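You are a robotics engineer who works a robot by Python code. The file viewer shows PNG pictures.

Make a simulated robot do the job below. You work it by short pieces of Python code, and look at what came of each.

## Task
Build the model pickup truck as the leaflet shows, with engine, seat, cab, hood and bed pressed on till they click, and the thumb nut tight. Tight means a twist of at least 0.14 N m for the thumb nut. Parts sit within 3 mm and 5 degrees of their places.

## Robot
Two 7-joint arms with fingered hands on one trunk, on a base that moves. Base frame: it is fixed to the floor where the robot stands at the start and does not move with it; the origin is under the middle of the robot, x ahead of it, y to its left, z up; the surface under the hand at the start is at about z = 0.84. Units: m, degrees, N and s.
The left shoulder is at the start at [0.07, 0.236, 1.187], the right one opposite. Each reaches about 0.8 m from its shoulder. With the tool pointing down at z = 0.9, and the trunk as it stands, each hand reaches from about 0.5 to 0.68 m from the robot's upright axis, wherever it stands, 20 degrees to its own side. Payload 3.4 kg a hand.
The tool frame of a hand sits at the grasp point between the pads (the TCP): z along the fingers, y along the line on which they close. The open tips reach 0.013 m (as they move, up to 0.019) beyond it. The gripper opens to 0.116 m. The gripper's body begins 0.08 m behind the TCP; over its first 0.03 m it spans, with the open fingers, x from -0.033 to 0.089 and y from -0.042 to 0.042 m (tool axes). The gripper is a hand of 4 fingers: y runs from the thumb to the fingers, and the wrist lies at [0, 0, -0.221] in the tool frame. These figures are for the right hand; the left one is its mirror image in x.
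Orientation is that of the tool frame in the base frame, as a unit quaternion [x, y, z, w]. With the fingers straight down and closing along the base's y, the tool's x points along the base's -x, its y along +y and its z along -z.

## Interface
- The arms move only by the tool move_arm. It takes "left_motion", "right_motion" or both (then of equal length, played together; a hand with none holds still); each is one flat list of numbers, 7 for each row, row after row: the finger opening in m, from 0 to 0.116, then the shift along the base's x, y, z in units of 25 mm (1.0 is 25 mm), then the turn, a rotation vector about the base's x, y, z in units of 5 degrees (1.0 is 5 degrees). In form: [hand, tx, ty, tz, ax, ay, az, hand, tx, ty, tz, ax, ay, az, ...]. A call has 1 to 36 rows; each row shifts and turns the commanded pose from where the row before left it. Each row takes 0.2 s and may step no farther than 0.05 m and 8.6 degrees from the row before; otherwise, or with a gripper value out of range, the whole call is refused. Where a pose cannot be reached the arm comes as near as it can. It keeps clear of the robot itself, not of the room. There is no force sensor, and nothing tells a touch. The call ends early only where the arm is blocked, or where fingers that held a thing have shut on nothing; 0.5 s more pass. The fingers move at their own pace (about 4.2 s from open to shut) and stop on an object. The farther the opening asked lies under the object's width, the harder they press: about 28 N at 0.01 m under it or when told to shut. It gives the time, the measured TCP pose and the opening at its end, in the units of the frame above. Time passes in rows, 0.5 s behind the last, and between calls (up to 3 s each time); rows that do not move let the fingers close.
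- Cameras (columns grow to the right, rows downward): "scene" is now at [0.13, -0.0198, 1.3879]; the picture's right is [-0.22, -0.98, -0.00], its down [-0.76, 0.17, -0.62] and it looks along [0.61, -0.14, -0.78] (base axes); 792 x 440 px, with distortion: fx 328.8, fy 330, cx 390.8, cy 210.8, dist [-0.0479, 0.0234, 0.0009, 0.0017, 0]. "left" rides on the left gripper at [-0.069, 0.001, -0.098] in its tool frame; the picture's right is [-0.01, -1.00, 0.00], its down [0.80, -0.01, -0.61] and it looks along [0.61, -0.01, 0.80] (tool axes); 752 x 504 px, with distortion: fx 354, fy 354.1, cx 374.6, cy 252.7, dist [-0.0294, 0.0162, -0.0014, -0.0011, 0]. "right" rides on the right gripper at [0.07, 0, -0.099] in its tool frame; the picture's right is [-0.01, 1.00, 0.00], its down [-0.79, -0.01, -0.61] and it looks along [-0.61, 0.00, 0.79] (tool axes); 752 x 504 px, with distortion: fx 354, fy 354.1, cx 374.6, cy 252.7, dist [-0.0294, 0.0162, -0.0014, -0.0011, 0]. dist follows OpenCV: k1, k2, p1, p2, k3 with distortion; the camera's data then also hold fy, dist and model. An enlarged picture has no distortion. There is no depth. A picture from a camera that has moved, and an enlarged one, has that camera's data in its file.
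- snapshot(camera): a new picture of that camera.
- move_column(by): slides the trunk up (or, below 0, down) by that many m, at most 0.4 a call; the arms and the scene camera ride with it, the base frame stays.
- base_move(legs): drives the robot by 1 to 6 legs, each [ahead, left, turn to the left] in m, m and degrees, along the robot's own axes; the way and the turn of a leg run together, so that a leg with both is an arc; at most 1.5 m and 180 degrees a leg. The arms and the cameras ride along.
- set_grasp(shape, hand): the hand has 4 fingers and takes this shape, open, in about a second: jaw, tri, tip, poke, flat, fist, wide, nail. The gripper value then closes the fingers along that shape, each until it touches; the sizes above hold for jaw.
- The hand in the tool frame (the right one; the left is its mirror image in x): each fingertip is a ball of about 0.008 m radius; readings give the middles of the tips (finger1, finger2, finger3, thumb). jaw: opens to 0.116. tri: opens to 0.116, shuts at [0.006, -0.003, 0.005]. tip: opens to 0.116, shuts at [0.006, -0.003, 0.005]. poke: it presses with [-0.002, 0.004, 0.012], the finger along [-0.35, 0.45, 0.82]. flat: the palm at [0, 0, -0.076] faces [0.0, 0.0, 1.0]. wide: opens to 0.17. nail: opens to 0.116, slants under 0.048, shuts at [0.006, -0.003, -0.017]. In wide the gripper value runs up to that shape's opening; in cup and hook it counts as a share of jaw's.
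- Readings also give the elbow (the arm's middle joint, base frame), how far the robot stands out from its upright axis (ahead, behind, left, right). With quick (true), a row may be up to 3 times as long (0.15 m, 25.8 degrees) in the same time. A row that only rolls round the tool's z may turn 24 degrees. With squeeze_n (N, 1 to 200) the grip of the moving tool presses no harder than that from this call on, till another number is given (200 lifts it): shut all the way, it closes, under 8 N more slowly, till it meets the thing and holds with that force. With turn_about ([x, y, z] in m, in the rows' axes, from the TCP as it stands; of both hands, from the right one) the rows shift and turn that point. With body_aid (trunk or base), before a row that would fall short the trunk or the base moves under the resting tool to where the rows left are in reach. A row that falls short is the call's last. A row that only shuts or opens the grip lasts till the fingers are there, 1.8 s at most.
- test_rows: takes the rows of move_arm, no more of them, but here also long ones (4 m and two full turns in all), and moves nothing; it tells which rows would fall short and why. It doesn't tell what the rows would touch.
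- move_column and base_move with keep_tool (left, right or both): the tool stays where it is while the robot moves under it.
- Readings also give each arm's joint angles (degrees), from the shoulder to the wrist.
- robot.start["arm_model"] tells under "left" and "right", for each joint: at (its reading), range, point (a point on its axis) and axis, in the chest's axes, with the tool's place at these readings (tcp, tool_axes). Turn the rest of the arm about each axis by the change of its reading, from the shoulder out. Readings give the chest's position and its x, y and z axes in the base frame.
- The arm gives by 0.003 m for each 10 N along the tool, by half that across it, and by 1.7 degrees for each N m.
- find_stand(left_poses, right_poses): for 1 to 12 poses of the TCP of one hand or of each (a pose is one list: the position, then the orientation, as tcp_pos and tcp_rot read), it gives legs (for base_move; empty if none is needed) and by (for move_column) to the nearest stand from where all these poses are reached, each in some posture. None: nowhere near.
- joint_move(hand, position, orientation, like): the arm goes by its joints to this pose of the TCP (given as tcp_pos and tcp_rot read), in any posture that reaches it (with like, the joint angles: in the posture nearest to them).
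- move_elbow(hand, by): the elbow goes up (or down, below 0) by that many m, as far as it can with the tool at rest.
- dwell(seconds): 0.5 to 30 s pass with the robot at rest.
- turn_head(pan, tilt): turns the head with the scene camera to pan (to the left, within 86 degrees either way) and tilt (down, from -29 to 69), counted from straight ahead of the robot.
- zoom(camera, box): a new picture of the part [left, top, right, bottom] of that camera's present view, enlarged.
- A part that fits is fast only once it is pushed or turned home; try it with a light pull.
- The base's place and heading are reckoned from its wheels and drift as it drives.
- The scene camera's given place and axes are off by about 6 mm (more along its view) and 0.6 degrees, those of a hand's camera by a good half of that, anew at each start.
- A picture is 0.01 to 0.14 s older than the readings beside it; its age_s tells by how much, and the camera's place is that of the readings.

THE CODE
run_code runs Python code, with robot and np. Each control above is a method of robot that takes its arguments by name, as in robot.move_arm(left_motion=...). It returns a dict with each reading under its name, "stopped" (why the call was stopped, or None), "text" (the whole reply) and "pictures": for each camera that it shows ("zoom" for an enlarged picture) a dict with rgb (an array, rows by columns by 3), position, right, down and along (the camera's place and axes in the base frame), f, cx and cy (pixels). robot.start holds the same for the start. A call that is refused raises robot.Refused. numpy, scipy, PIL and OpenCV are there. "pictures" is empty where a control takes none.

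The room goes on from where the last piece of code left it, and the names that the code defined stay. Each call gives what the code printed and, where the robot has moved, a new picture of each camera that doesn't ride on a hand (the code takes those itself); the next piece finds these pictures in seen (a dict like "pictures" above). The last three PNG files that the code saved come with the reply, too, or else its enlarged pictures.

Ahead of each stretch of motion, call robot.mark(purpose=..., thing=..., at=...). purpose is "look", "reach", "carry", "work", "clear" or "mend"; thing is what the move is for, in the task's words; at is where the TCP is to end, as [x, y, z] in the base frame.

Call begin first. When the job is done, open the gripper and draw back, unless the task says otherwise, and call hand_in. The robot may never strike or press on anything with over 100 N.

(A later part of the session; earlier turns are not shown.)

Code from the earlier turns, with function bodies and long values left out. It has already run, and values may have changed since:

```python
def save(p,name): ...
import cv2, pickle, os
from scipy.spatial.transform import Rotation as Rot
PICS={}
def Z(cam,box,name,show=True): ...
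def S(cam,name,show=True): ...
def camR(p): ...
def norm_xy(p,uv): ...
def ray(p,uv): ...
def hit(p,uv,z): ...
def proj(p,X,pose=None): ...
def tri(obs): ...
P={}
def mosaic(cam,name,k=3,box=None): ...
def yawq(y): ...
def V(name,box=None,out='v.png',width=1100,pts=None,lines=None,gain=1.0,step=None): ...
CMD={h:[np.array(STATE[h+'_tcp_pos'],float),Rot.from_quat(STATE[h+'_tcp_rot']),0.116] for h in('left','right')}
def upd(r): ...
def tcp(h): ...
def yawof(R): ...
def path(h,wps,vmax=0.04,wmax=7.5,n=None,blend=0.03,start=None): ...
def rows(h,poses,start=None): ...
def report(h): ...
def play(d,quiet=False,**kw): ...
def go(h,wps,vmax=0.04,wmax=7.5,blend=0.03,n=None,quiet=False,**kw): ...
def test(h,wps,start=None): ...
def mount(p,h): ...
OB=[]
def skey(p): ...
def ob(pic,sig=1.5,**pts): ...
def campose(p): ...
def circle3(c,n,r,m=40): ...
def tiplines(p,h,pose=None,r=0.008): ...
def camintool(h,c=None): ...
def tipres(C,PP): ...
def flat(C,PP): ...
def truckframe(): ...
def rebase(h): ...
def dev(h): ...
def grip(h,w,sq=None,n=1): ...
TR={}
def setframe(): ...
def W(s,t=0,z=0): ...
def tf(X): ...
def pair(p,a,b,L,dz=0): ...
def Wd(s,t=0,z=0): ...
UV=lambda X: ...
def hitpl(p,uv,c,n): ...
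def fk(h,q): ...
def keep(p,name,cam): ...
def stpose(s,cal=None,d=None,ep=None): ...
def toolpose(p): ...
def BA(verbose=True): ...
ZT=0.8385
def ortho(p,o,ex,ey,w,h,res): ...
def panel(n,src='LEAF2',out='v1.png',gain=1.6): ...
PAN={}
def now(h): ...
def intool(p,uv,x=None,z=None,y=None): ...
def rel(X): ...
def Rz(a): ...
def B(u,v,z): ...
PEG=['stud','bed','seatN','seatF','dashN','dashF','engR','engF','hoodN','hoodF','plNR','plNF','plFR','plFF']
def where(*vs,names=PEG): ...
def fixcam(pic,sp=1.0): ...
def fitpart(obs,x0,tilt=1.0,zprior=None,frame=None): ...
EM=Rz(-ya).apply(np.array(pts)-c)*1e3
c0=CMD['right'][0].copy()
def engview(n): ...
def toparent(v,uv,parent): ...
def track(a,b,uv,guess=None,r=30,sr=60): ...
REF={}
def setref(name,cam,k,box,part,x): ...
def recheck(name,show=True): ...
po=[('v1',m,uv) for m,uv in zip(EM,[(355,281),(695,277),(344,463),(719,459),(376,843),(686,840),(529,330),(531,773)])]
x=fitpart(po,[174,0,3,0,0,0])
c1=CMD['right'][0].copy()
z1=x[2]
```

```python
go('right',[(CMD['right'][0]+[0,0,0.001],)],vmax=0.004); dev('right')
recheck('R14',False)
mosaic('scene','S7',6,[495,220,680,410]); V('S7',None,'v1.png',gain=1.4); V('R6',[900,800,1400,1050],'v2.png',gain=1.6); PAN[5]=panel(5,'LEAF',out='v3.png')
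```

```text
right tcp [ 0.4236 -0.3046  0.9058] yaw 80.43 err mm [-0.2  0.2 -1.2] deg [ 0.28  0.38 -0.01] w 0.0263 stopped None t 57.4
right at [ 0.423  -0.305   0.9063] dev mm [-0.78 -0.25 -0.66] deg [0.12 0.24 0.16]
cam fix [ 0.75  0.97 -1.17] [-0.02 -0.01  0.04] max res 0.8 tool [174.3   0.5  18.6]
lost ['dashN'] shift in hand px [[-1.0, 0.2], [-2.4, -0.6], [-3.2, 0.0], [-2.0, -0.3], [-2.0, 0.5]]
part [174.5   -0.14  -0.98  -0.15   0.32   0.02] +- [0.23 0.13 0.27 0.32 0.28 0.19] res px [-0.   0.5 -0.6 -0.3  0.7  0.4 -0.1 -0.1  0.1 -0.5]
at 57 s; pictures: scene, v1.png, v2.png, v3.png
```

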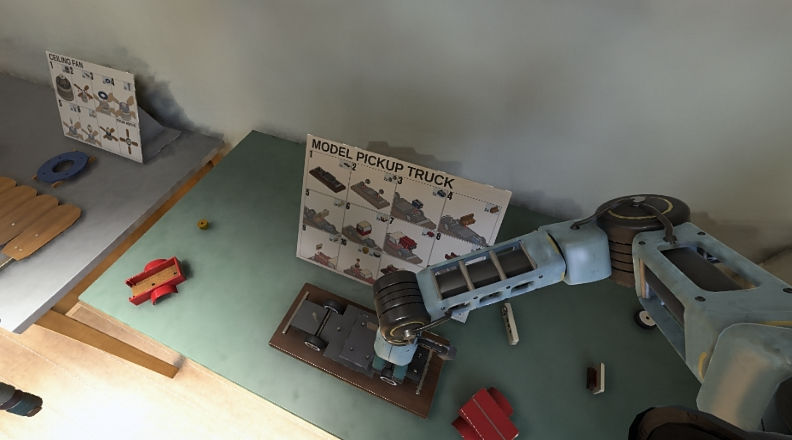

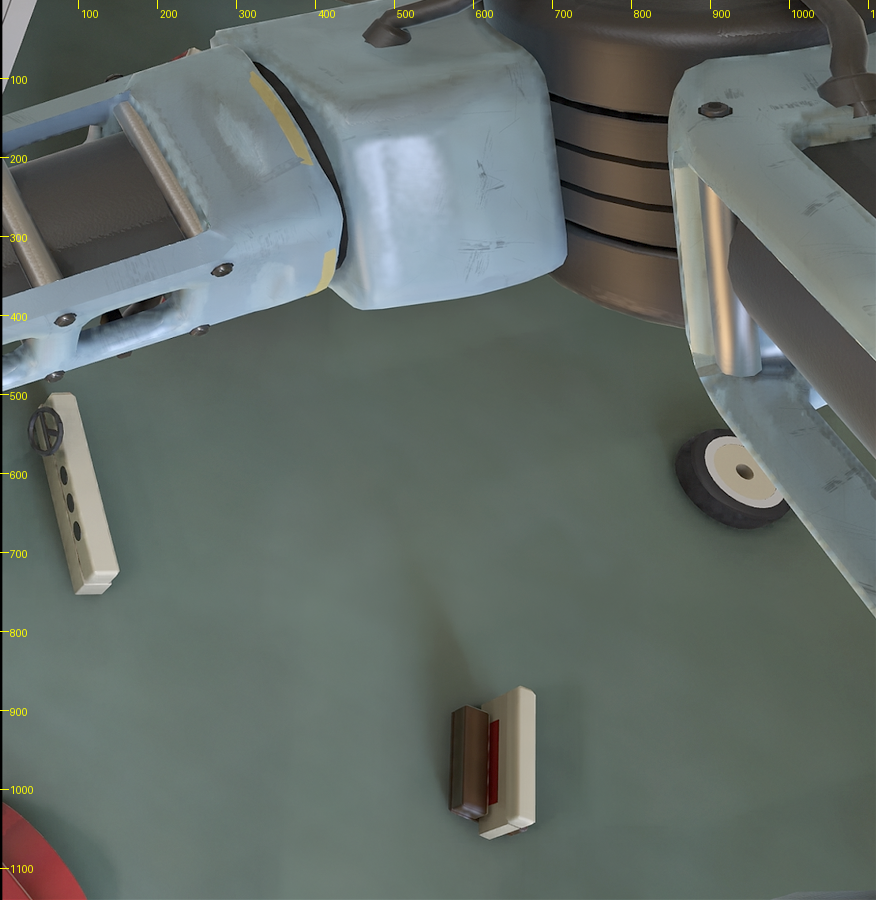

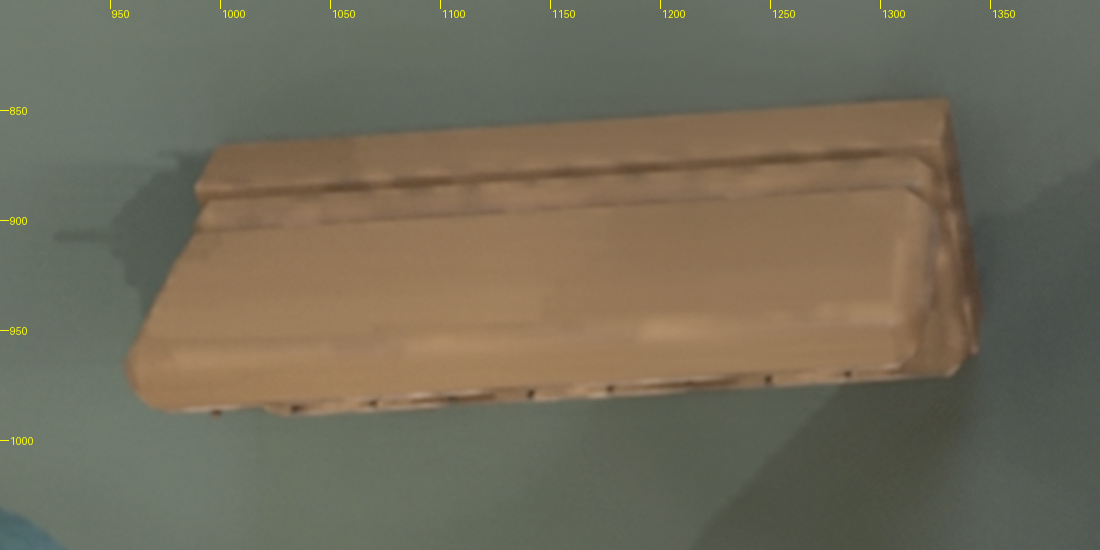

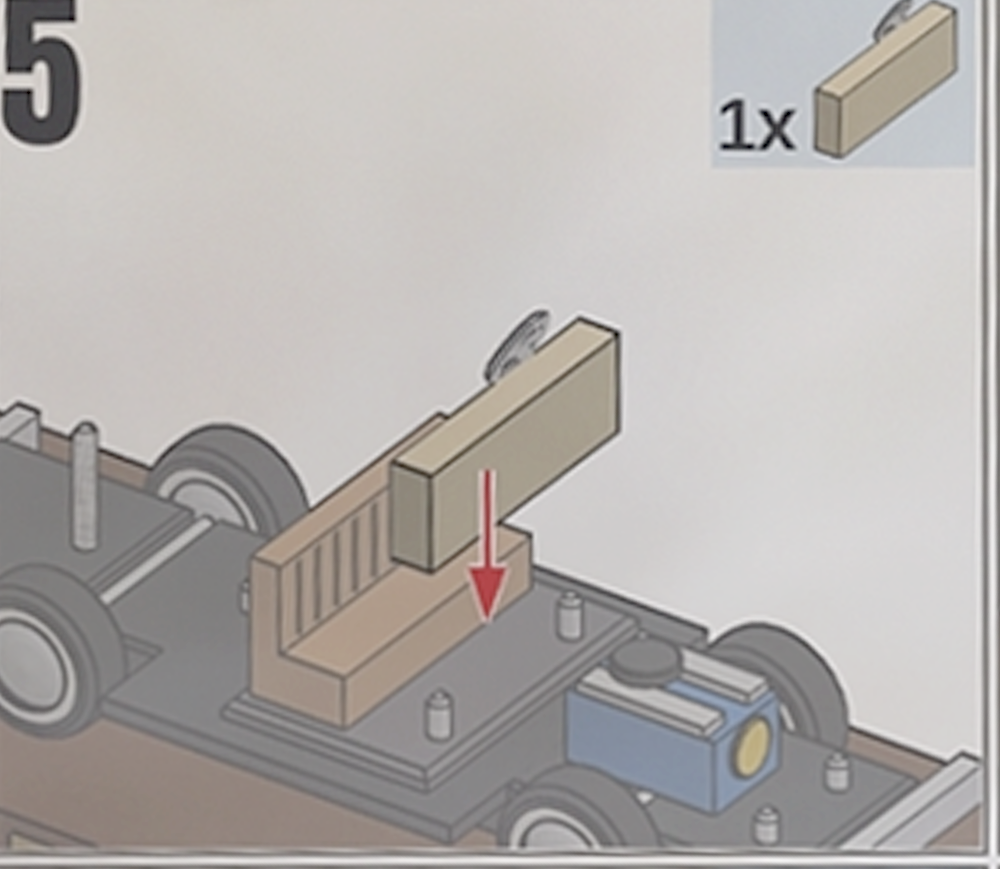

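```python
p=PICS['v2']; a=hit(p,(946,99),ZT+.0005); b=hit(p,(216,146),ZT+.0005); d=a-b; sh=np.degrees(np.arctan2(d[1],d[0]))-90; print(a,b,np.linalg.norm(d),sh,P['seatRLb'])
V('S6y',[0,0,900,950],'vx.png'); os.remove('vx.png'); f_=hit(PICS['vx'],(492,349),ZT); print(f_,np.linalg.norm(f_-a),hit(PICS['vx'],(539,409),ZT),hit(PICS['vx'],(741,369),ZT))
sc=(a+b)/2+Rz(sh).apply([0.014,0,0]); sc[2]=ZT; print(sc,UV(sc))
def testp(h,legs):
    st=CMD[h]; ps=[]
    for w in legs:
        st=(np.array(w[0],float),w[1] if len(w)>1 and w[1] is not None else st[1],st[2]); ps.append(st)
    print(robot.test_rows(**{h+'_motion':rows(h,ps)})['text'].split('\n')[0])
def route(y0,y1,a,b,z=0.97,via=((0.52,-0.33),(0.60,-0.46))):
    pts=[np.array([a[0],a[1],z])]+[B(u,v,z) for u,v in via]+[np.array([b[0],b[1],z])]
    L=np.r_[0,np.cumsum([np.linalg.norm(pts[i+1]-pts[i]) for i in range(len(pts)-1)])]
    return [(q,yawq(y0+(y1-y0)*l/L[-1])) for q,l in zip(pts,L)]
VI=((0.52,-0.33),(0.60,-0.46))
for yp,yq in[(sh+90,TR['yaw']+90),(sh+90,TR['yaw']+450),(sh+270,TR['yaw']+270),(sh-90,TR['yaw']+270)]:
    print(yp,yq); testp('right',route(80,yp,CMD['right'][0],sc)+[(sc+[0,0,.016],)]+route(yp,yq,sc,W(90.6),via=VI[::-1])+[(W(90.6,0,20),)])
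```

```text
[ 0.7042 -0.6562  0.839 ] [ 0.7374 -0.7287  0.839 ] 0.07969873832095155 24.61539950022764 [ 0.7039 -0.656   0.8394]
[ 0.7284 -0.6447  0.8385] 0.026771860644666818 [ 0.7045 -0.6569  0.8385] [ 0.7385 -0.7299  0.8385]
[ 0.7335 -0.6866  0.8385] [ 0.84  -0.551  0.838]
114.61539950022764 -9.552836804749305
right hand would fall short: row 9, 10 (row 9: joint 6, 7 at its end (1 is at the shoulder); short by 0.048 m and 10.0 degrees; another posture of the arm reaches the last pose; with body_aid the robot looks for a place from which the rows are in reach)
114.61539950022764 350.4471631952507
every row is in reach
294.6153995002276 170.4471631952507
right hand would fall short: row 4, 5, 6 (row 4: joint 7 at its end (1 is at the shoulder); short by 0.014 m and 5.0 degrees; another posture of the arm reaches the last pose; with body_aid the robot looks for a place from which the rows are in reach)
-65.38460049977236 170.4471631952507
every row is in reach
at 57 s; pictures: scene
```

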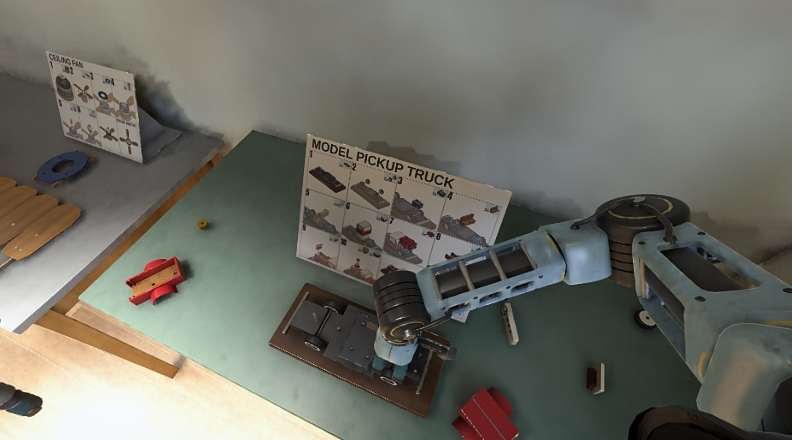

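```python
sg=(a+b)/2+Rz(sh).apply([0.0045,0,0]); sg[2]=ZT+0.031
robot.mark(purpose='clear',thing='engine',at=list(W(174.6,0,80)))
play({'right':[(CMD['right'][0]+[0,0,-0.0022],CMD['right'][1],0.014)]},quiet=True) if False else None
grip('right',0.034)
c0=CMD['right'][0].copy()
robot.mark(purpose='reach',thing='seat',at=list(sg))
wp=route(80.4,sh+90,c0,sg)[:-1]+[(sg+[0,0,.09],yawq(sh+90)),(sg+[0,0,.045],)]
go('right',wp,blend=0.04); dev('right')
mosaic('right','R15',3); V('R15',None,'v2.png',gain=1.3); V('R15',[900,50,1400,800],'v1.png',gain=1.5)
mosaic('scene','S8',6,[260,275,460,420]); V('S8',None,'v3.png',gain=1.3)
```

```text
right tcp [ 0.4238 -0.305   0.9073] yaw 80.51 err mm [ 0.  -0.2  0.3] deg [0.19 0.31 0.06] w 0.0326 stopped None t 58.7
[[0.0191, 0.0238, 0.0051], [-0.0194, 0.0232, 0.004], [-0.0188, -0.0249, 0.0048], [0.0189, -0.0242, 0.0055]]
right tcp [ 0.7243 -0.6924  0.9163] yaw -245.60 err mm [-0.6 -1.9  1.8] deg [-0.04  0.57 -0.22] w 0.034 stopped None t 63.6
right at [ 0.7245 -0.692   0.9168] dev mm [-0.42 -1.49  2.28] deg [-0.08  0.47 -0.09]
at 64 s; pictures: scene, v2.png, v1.png, v3.png
```

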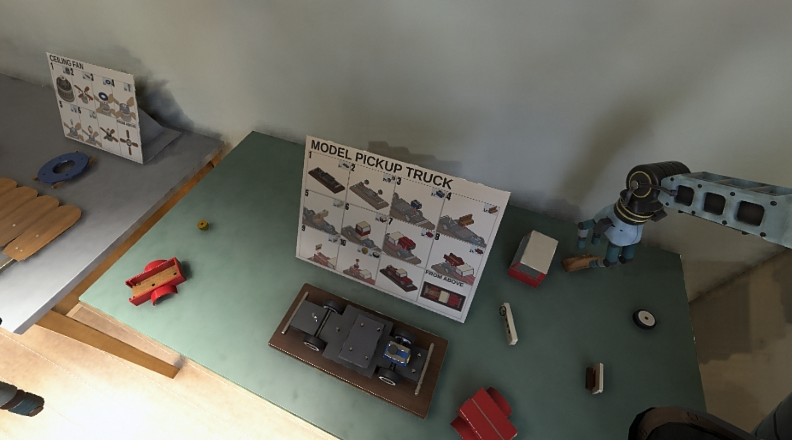

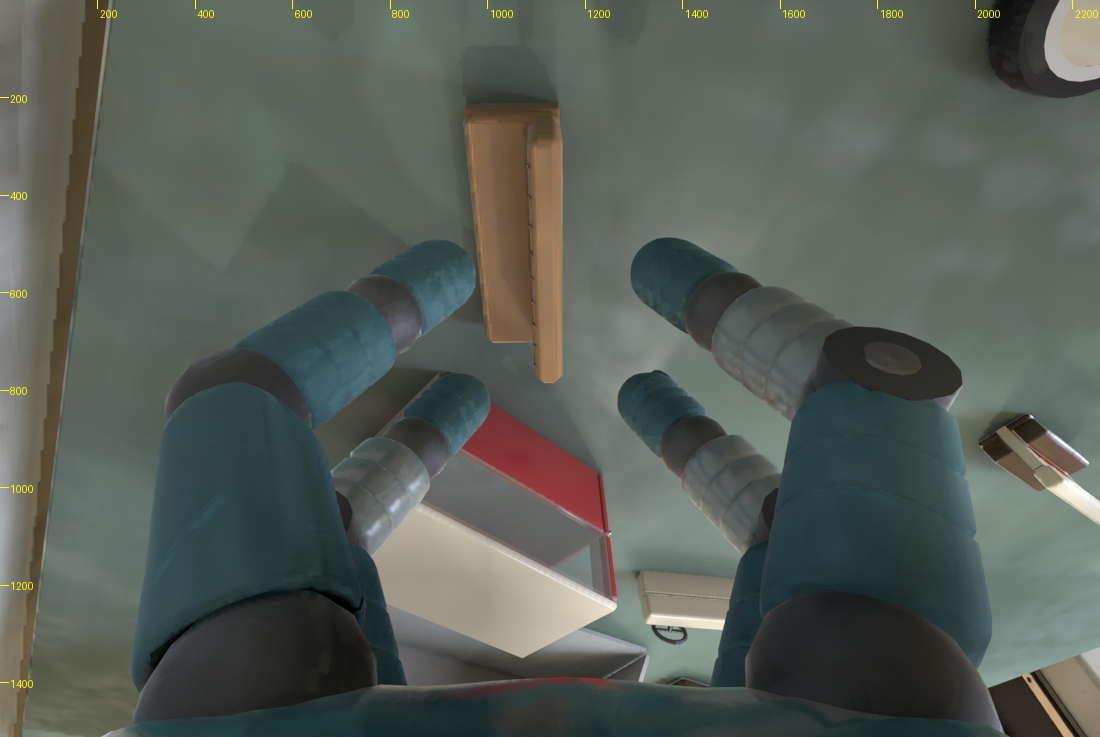

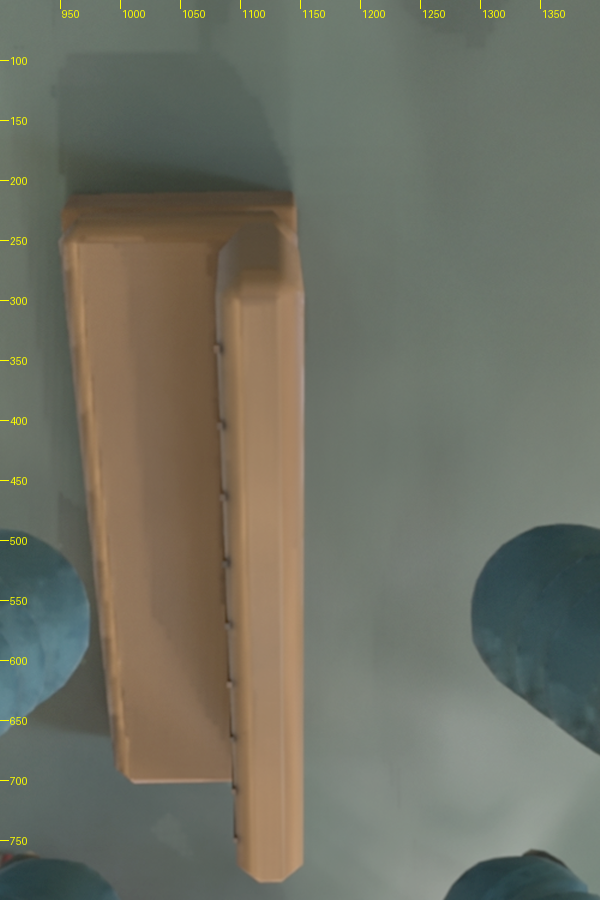

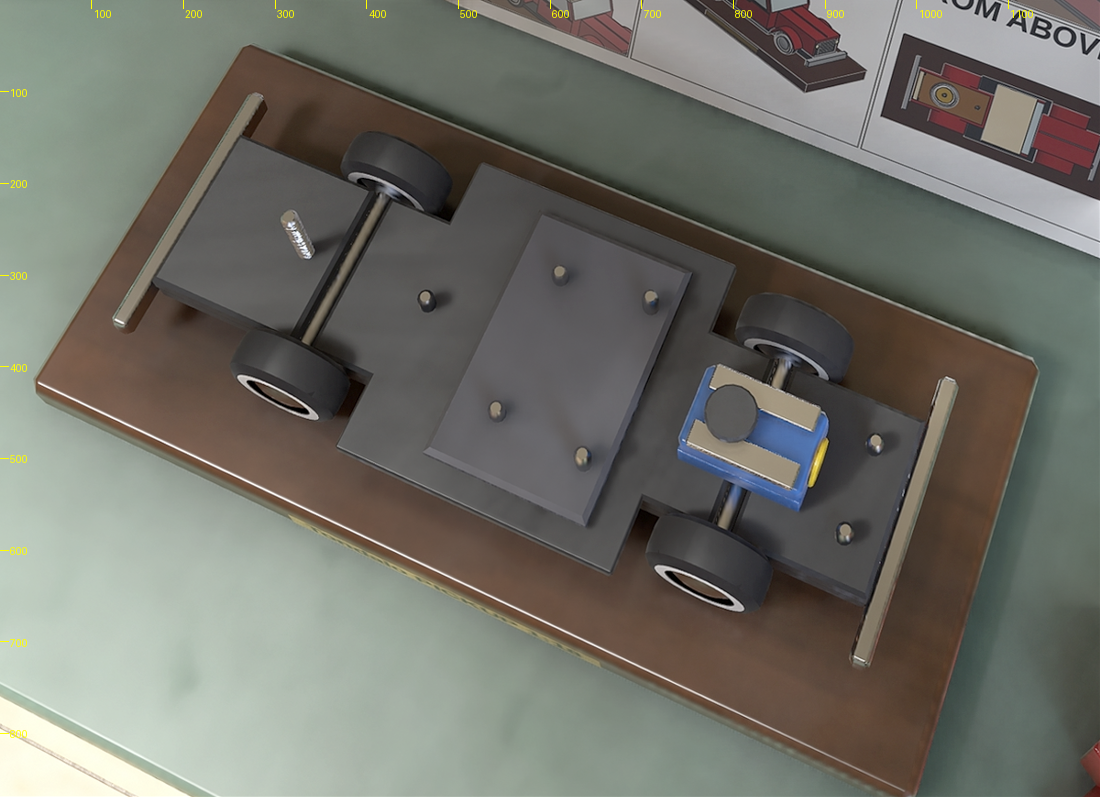

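```python
p=PICS['v1']; t,Q=toolpose(p); print(t)
SE1=dict(cF=(69,194),cR=(291,191),cu=(133,782),r1=(218,348),r2=(222,425),r3=(224,496),r4=(227,562),r5=(230,626),r6=(231,684),r7=(233,737),r8=(234,788),r9=(236,839))
PICS['seatA']=p
for k,uv in SE1.items(): print(k,rel(hit(p,uv,ZT+(0.0005 if k in('cF','cR') else .0145 if k=='cu' else .035))))
for uv in[(260,881),(283,881),(243,297),(275,297),(303,860),(304,297),(238,860),(216,297)]: print(rel(hit(p,uv,ZT+.039)))
```

```text
[ 0.7247 -0.6917  0.9173]
cF [ 39.4 -25.4  78. ]
cR [39.4  2.2 78.2]
cu [-39.7 -22.4  64.2]
r1 [30.5 -6.1 43.6]
r2 [22.2 -6.  43.7]
r3 [14.  -6.  43.7]
r4 [ 5.8 -6.  43.7]
r5 [-2.7 -5.9 43.7]
r6 [-10.9  -6.   43.7]
r7 [-18.8  -6.   43.7]
r8 [-26.9  -6.1  43.8]
r9 [-35.5  -6.1  43.8]
[-39.9  -2.8  39.8]
[-39.9   0.4  39.8]
[36.6 -3.2 39.6]
[36.5  0.  39.7]
[-36.3   3.1  39.9]
[36.5  3.  39.7]
[-36.1  -5.7  39.8]
[36.6 -6.  39.6]
at 64 s; pictures: none, as the robot has not moved
```

```python
dxy=Q@np.array([-0.6,-1.5,50])/1000; dxy[2]=0
c0=CMD['right'][0].copy()
go('right',[(c0+dxy+[0,0,-.02],None,0.026),(c0+dxy+[0,0,-.0475],)],vmax=0.015); dev('right')
mosaic('right','R16',4,[270,40,480,380]); V('R16',None,'v1.png',gain=1.5)
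grip('right',0.0,25)
mosaic('right','R17',4,[270,40,480,380]); V('R17',None,'v2.png',gain=1.5)
```

```text
right tcp [ 0.7264 -0.689   0.8684] yaw -245.76 err mm [0.8 0.4 1.4] deg [-0.04  0.57 -0.37] w 0.0259 stopped None t 65.1
right at [ 0.7258 -0.6896  0.8688] dev mm [ 0.19 -0.18  1.78] deg [-0.08  0.49 -0.15]
right tcp [ 0.7261 -0.6892  0.8682] yaw -245.60 err mm [0.5 0.2 1.2] deg [ 0.05  0.51 -0.22] w 0.0068 stopped None t 66.7
[[0.019, 0.0087, 0.0038], [-0.0196, 0.0094, 0.0047], [-0.019, -0.009, 0.0043], [0.019, -0.0095, 0.0027]]
at 67 s; pictures: scene, v1.png, v2.png
```

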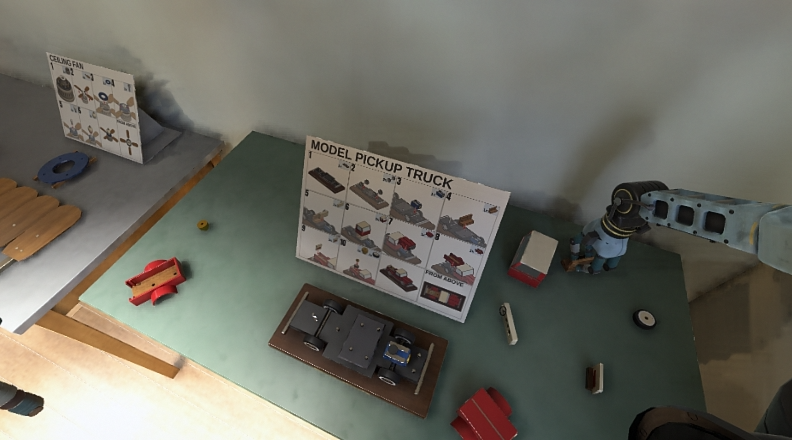

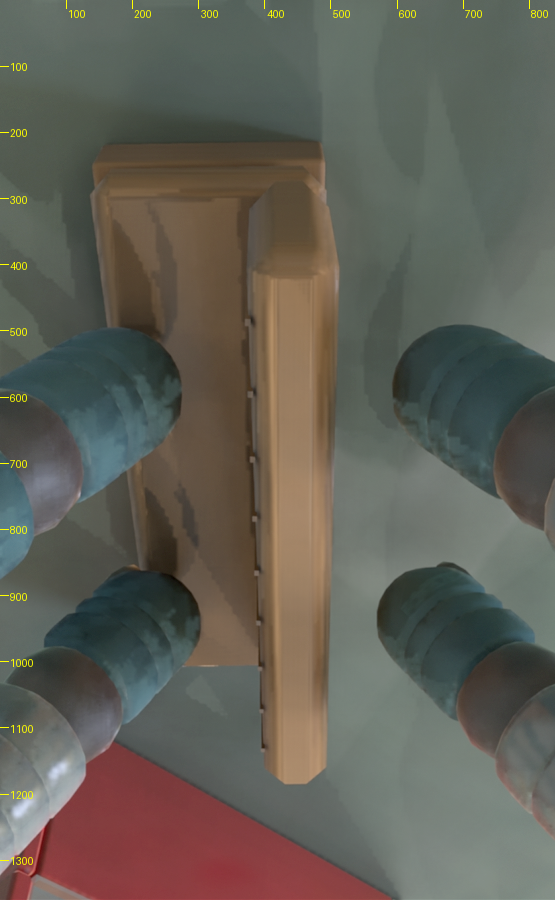

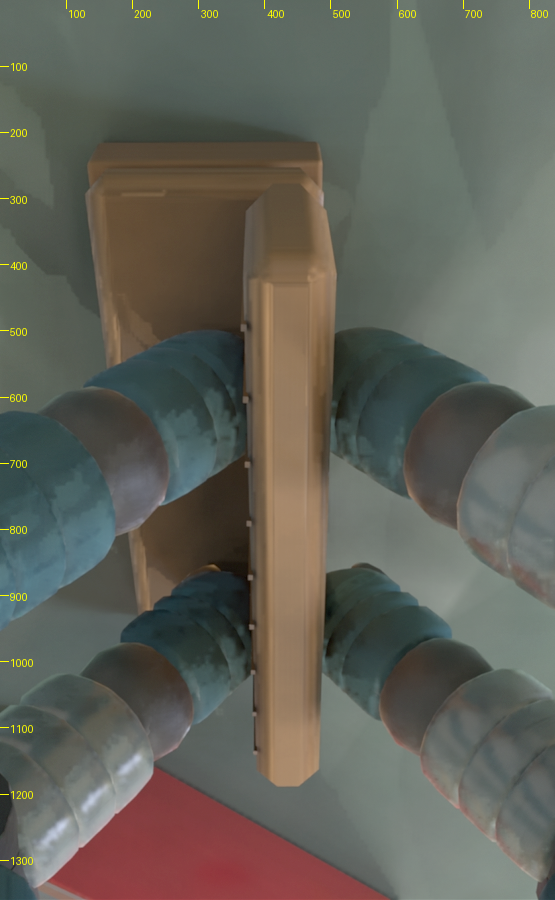

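```python
PICS['seatB']=PICS['v1']
SE2=dict(cF=(100,144),cR=(321,141),r1=(248,322),r2=(251,394),r3=(253,459),r4=(254,519),r5=(257,573),r6=(259,623),r7=(260,669),r8=(262,710),r9=(263,748),tF=(284,783),tR=(306,783))
SE1.update(tF=(260,881),tR=(283,881))
t,Q=toolpose('seatB'); print(t)
for k in SE2:
    X,e=tri([('seatA',SE1[k]),('seatB',SE2[k])]); print(k,rel(X),round((X[2]-ZT)*1e3,1),e)
yq=TR['yaw']+450; tgt=W(90.6-9.5,0,4+30.5)
robot.mark(purpose='carry',thing='seat',at=list(tgt))
c0=CMD['right'][0].copy()
wp=route(sh+90,yq,c0,tgt,via=VI[::-1])+[(tgt+[0,0,.018],)]
wp[0]=(c0+[0,0,.085],None)
ps=path('right',wp,vmax=0.035,blend=0.025); r=robot.test_rows(right_motion=rows('right',ps[1::2])); print(len(ps),r['text'])
if 'every row' in r['text']:
    go('right',wp[:1],vmax=0.035,quiet=True) if False else None
    play({'right':ps}); dev('right')
    mosaic('right','R18',4,[150,0,620,440]); V('R18',None,'v1.png',gain=1.4); where('v1')
```

```text
[ 0.7252 -0.6903  0.8692]
cF [ 38.2 -25.4  41.5] -11.1 [0.24, 0.24]
cR [41.5  4.2 25.4] 5.2 [0.71, 0.71]
r1 [31.9 -4.2 -6.2] 36.8 [0.46, 0.46]
r2 [23.7 -4.1 -6.1] 36.7 [0.42, 0.42]
r3 [15.7 -4.1 -6.4] 37.0 [0.44, 0.44]
r4 [ 8.  -4.1 -7.1] 37.7 [0.33, 0.33]
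r5 [-0.7 -4.  -6.2] 36.8 [0.36, 0.36]
r6 [-8.5 -4.  -6.7] 37.3 [0.44, 0.44]
r7 [-15.7  -4.   -7.7] 38.4 [0.39, 0.39]
r8 [-23.8  -4.   -7.3] 38.0 [0.49, 0.49]
r9 [-33.5  -4.1  -5.7] 36.4 [0.46, 0.46]
tF [-40.1  -1.   -6.7] 37.4 [0.35, 0.35]
tR [-40.1   2.3  -6.8] 37.5 [0.38, 0.38]
37 every row is in reach
right fingertips at the last pose, as now bent (base frame): [[0.421, -0.2, 0.95], [0.458, -0.207, 0.949], [0.455, -0.225, 0.95], [0.418, -0.218, 0.951]]
right tcp [ 0.4372 -0.2113  0.941 ] yaw -9.76 err mm [-0.9  1.2  1.5] deg [ 0.22 -0.13 -0.2 ] w 0.0068 stopped None t 76.2
right at [ 0.4364 -0.2112  0.9411] dev mm [-1.71  1.38  1.62] deg [ 0.22 -0.15 -0.2 ]
v1 {'stud': (884, 438), 'bed': (601, 380), 'seatN': (407, 277), 'seatF': (420, 487), 'dashN': (224, 271), 'dashF': (275, 510), 'engR': (102, 389), 'plNR': (489, 164), 'plNF': (186, 171), 'plFR': (487, 528), 'plFF': (266, 531)}
at 76 s; pictures: scene, v1.png
```

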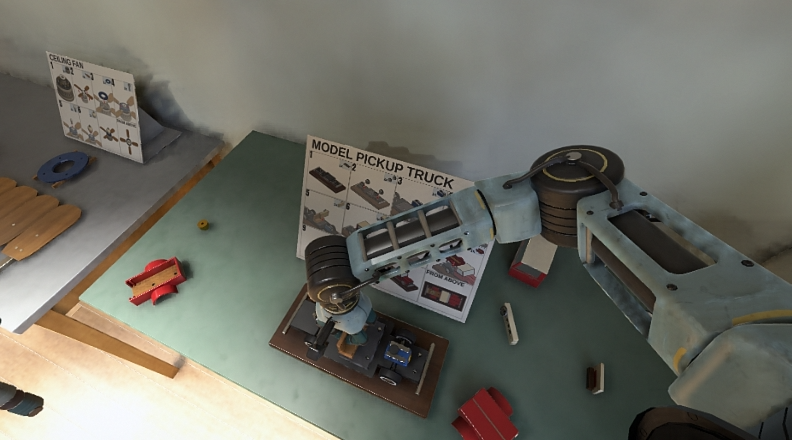

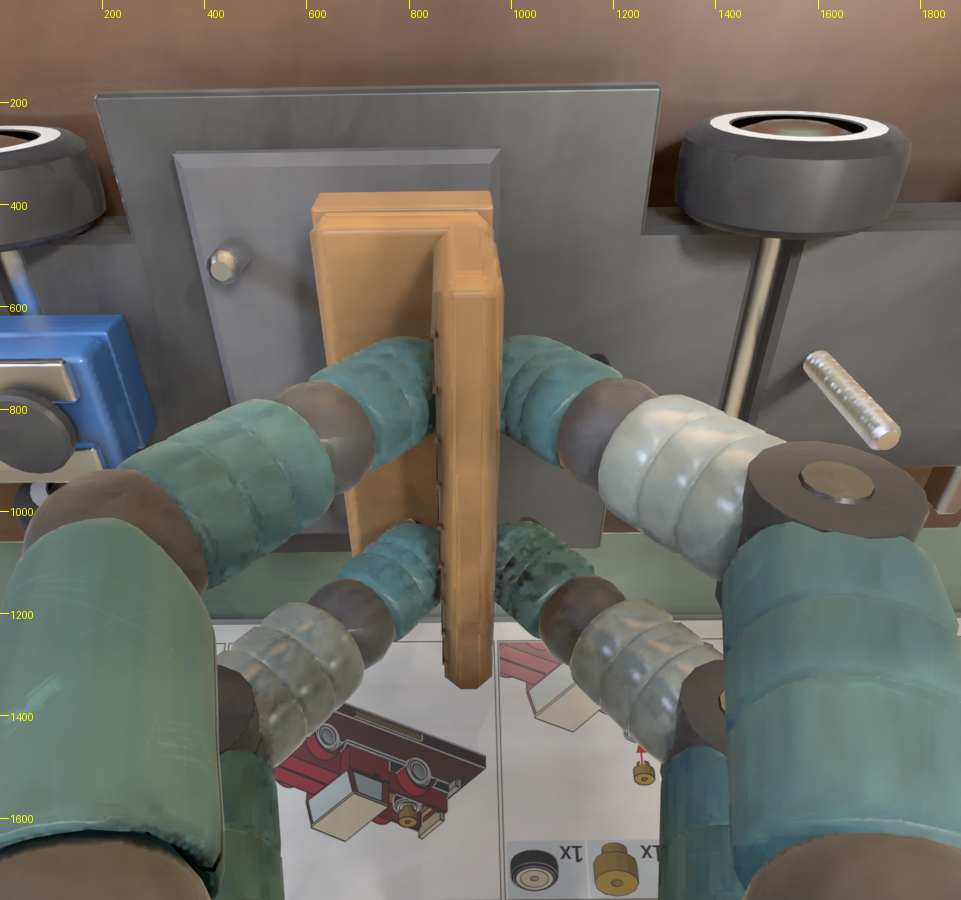

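```python
V('R18',[0,140,1320,940],'v1.png',gain=1.3,width=1485); V('R18',[780,760,1800,1600],'v2.png',gain=1.4); V('R16',[100,190,560,620],'v3.png',gain=1.6)
where('v1','v2',names=PEG+['p11BL'])
```

```text
v1 {'bed': (1323, 679), 'seatN': (896, 452), 'dashN': (494, 440), 'engR': (226, 699), 'plNR': (1077, 204), 'plNF': (411, 219)}
v2 {'stud': (1018, 103), 'seatF': (44, 206), 'plFR': (186, 293), 'p11BL': (203, 524)}
at 76 s; pictures: v1.png, v2.png, v3.png
```

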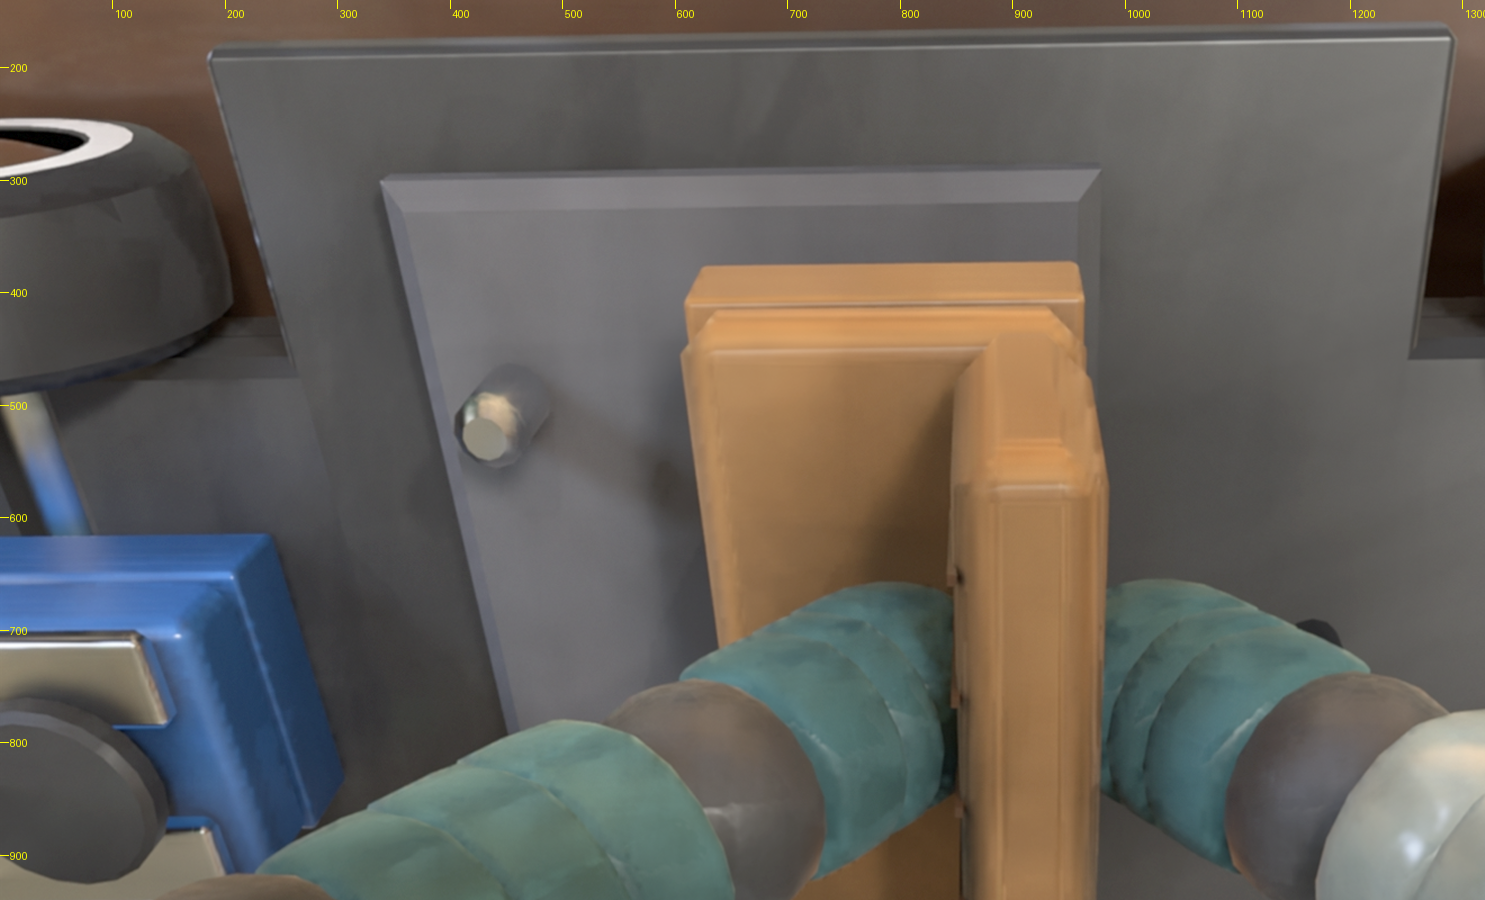

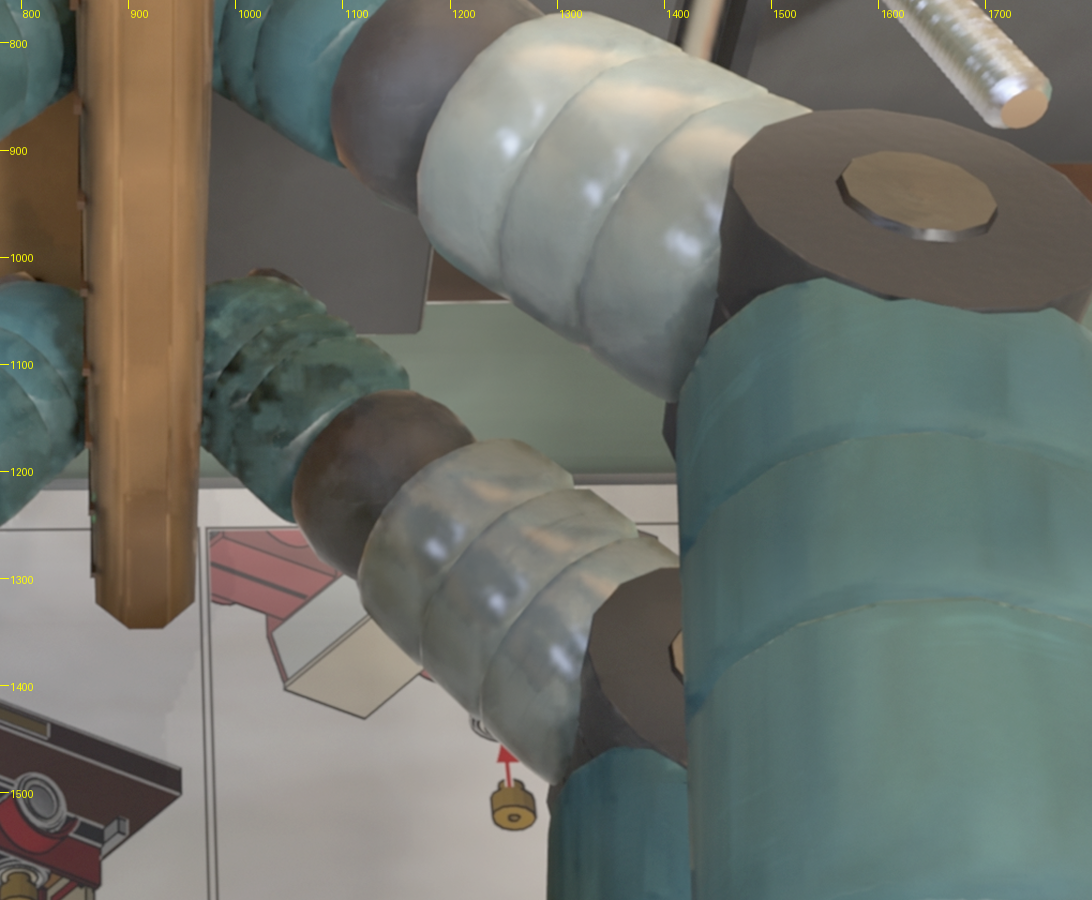

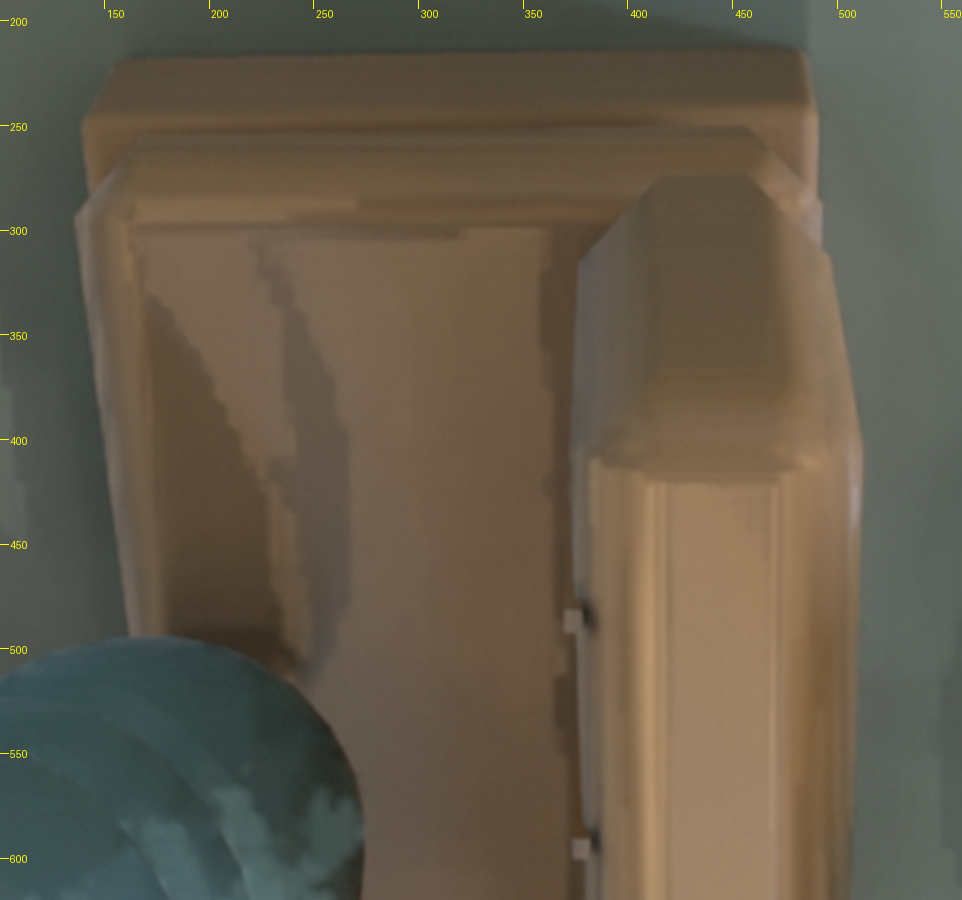

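```python
p=PICS['v3']; pb=PICS['seatB']
pts=np.array([hit(p,(121,59),ZT+.0005),hit(p,(803,49),ZT+.0005),hit(p,(572,620),ZT+.0365),hit(p,(581,848),ZT+.0365),hit(pb,(263,748),ZT+.0365),hit(pb,(284,783),ZT+.038),hit(pb,(306,783),ZT+.038)])
d=pts[4]-pts[2]; ya=np.degrees(np.arctan2(d[1],d[0]))-90; c=(pts[0]+pts[1])/2+Rz(ya).apply([0,.0399,0]); c[2]=ZT
SM=Rz(-ya).apply(pts-c)*1e3; print(ya,c,SM.round(2))
ob('v1',sig=1,dashN=(485,438),plNR=(1078,200),plNF=(404,212)); ob('v2',sig=1,stud=(1025,108),p11BL=(198,528))
fixcam('v1')
po=[('v1',SM[0],(704,267)),('v1',SM[1],(1077,262)),('v1',SM[2],(951,579)),('v1',SM[3],(955,701)),('v2',SM[4],(93,575)),('v2',SM[5],(128,628)),('v2',SM[6],(164,628))]
x=fitpart(po,[90,0,22,0,0,0])
for uv in[(213,60),(1447,38)]: print(tf(hit(PICS['v1'],uv,TR['o'][2]-.0005)))
print(tf(hit(PICS['v2'],(419,332),TR['o'][2]-.0005)))
for k in PEG: print(k,tf(P[k]))
```

```text
24.661860327967418 [ 0.7332 -0.6874  0.8385] [[ 13.76 -39.96   0.5 ]
 [-13.76 -39.84   0.5 ]
 [ -4.69 -31.13  36.5 ]
 [ -4.71 -22.91  36.5 ]
 [ -4.69  34.1   36.5 ]
 [ -7.65  40.17  38.  ]
 [-10.91  40.26  38.  ]]
cam fix [ 0.62 -0.12 -1.41] [ 0.02 -0.02  0.15] max res 2.6 tool [79.8 -2.1 52.8]
part [89.3  -3.32 23.15 -0.68 -0.53 -0.19] +- [0.1  0.11 0.15 0.12 0.17 0.09] res px [ 0.8 -0.9 -1.1  0.5 -0.3 -0.1  0.3  0.4  0.9 -2.1 -0.1  1.1 -0.4  1.1]
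[145.7 -54.   -0.5]
[ 44.1 -54.1  -0.5]
[43.5 53.9 -0.5]
stud [-0.2  0.  33.3]
bed [49.7 -0.   7.5]
seatN [ 90.7 -25.   11.5]
seatF [90.6 25.  11.4]
dashN [124.7 -28.   15.5]
dashF [124.7  28.   15.5]
engR [159.6   0.1   7.5]
engF [189.7  -0.    7.5]
hoodN [213.2 -15.    7.5]
hoodF [213.2  14.9   7.5]
plNR [ 74.6 -43.4   4.5]
plNF [131.2 -43.2   4.5]
plFR [74.3 43.5  4.4]
plFF [132.1  43.8   3.7]
at 76 s; pictures: none, as the robot has not moved
```

```python
def partpose(x): return W(*x[:3]),Rz(TR['yaw'])*Rot.from_euler('xyz',x[3:],degrees=True)
def aim(h,pic,x,goal,cmd=None):
    t,Q=toolpose(pic); a,A=partpose(np.array(x)); b,Bq=partpose(np.array(goal,float)); D=Bq*A.inv(); c=CMD[h] if cmd is None else cmd
    return (c[0]+(b+D.apply(t-a))-t, D*c[1])
P['wNF']=W(145.7,-54.05,-0.5);P['wNR']=W(44.1,-54.05,-0.5)
ob('v1',sig=2,wNF=(213,60),wNR=(1447,38))
setref('R18','right',4,[150,0,620,440],[po[i] for i in(0,1,2,5,6)],x); REF['r']=25
go('right',[aim('right','v1',x,[90.65,0,17,0,0,0]),aim('right','v1',x,[90.65,0,8,0,0,0])],vmax=0.006); dev('right')
x=recheck('R19')
```

```text
right tcp [ 0.4414 -0.2125  0.9258] yaw -9.40 err mm [0.7 2.1 1.3] deg [ 0.32 -0.1  -0.05] w 0.0068 stopped None t 77.6
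right at [ 0.4408 -0.2127  0.9263] dev mm [0.09 1.92 1.86] deg [ 0.43 -0.04  0.22]
cam fix [-0.95 -0.51 -1.08] [-0.02 -0.03  0.14] max res 2.7 tool [81.6  1.3 38.8]
lost [] shift in hand px [[-0.1, 0.7], [-0.3, 0.7], [0.3, -0.1], [0.5, 0.7], [0.1, 0.9]]
part [90.77  0.58  8.9  -0.09  0.07  0.43] +- [0.12 0.13 0.18 0.16 0.21 0.11] res px [ 0.8 -0.7 -1.   0.3 -0.   0.2  0.1  0.3  0.1 -0. ]
at 78 s; pictures: scene, v1.png
```

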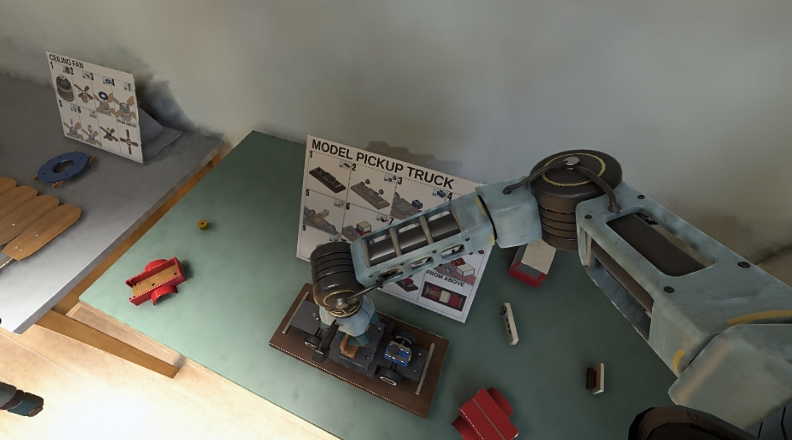

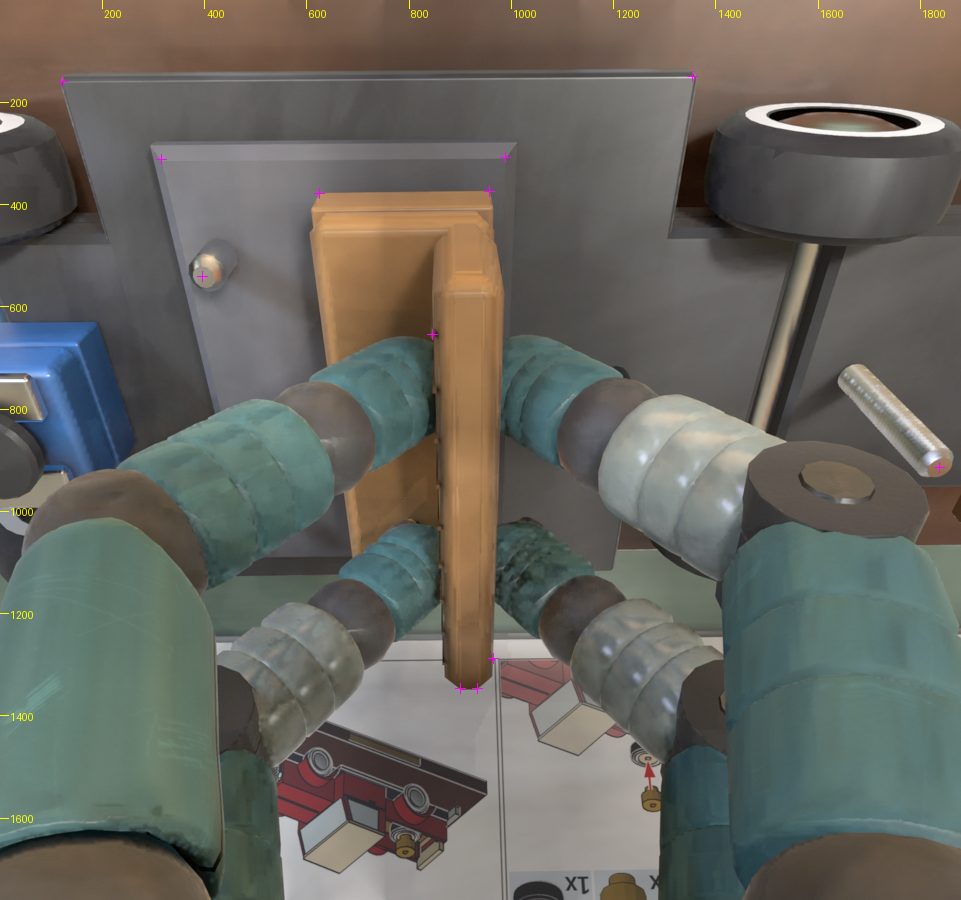

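```python
robot.mark(purpose='work',thing='seat',at=list(W(81.2,0,33.5)))
cfree=list(CMD['right']); xf=x.copy()
go('right',[aim('right','R19',xf,[90.65,0.15,6,0,0,0.1],cfree),aim('right','R19',xf,[90.65,0.15,-3,0,0,0.1],cfree)],vmax=0.003); dev('right')
x=recheck('R20')
```

```text
right tcp [ 0.4398 -0.2125  0.9212] yaw -9.75 err mm [-0.5  1.9  8.7] deg [ 0.51 -0.26 -0.07] w 0.0072 stopped None t 78.9
right at [ 0.4395 -0.2126  0.921 ] dev mm [-0.74  1.76  8.46] deg [ 0.33 -0.17 -0.07]
cam fix [-0.58 -0.62 -0.66] [ 0.07 -0.11  0.26] max res 9.4 tool [81.4  0.9 33.3]
lost [] shift in hand px [[-1.5, 3.2], [-1.3, 1.9], [0.4, 1.4], [2.5, 3.7], [2.1, 3.8]]
part [90.54  0.35  3.72  0.3  -0.11  0.07] +- [0.12 0.13 0.18 0.16 0.21 0.11] res px [ 0.8 -0.9 -1.   0.4 -0.1  0.3  0.1  0.3  0.2 -0. ]
at 79 s; pictures: scene, v1.png
```

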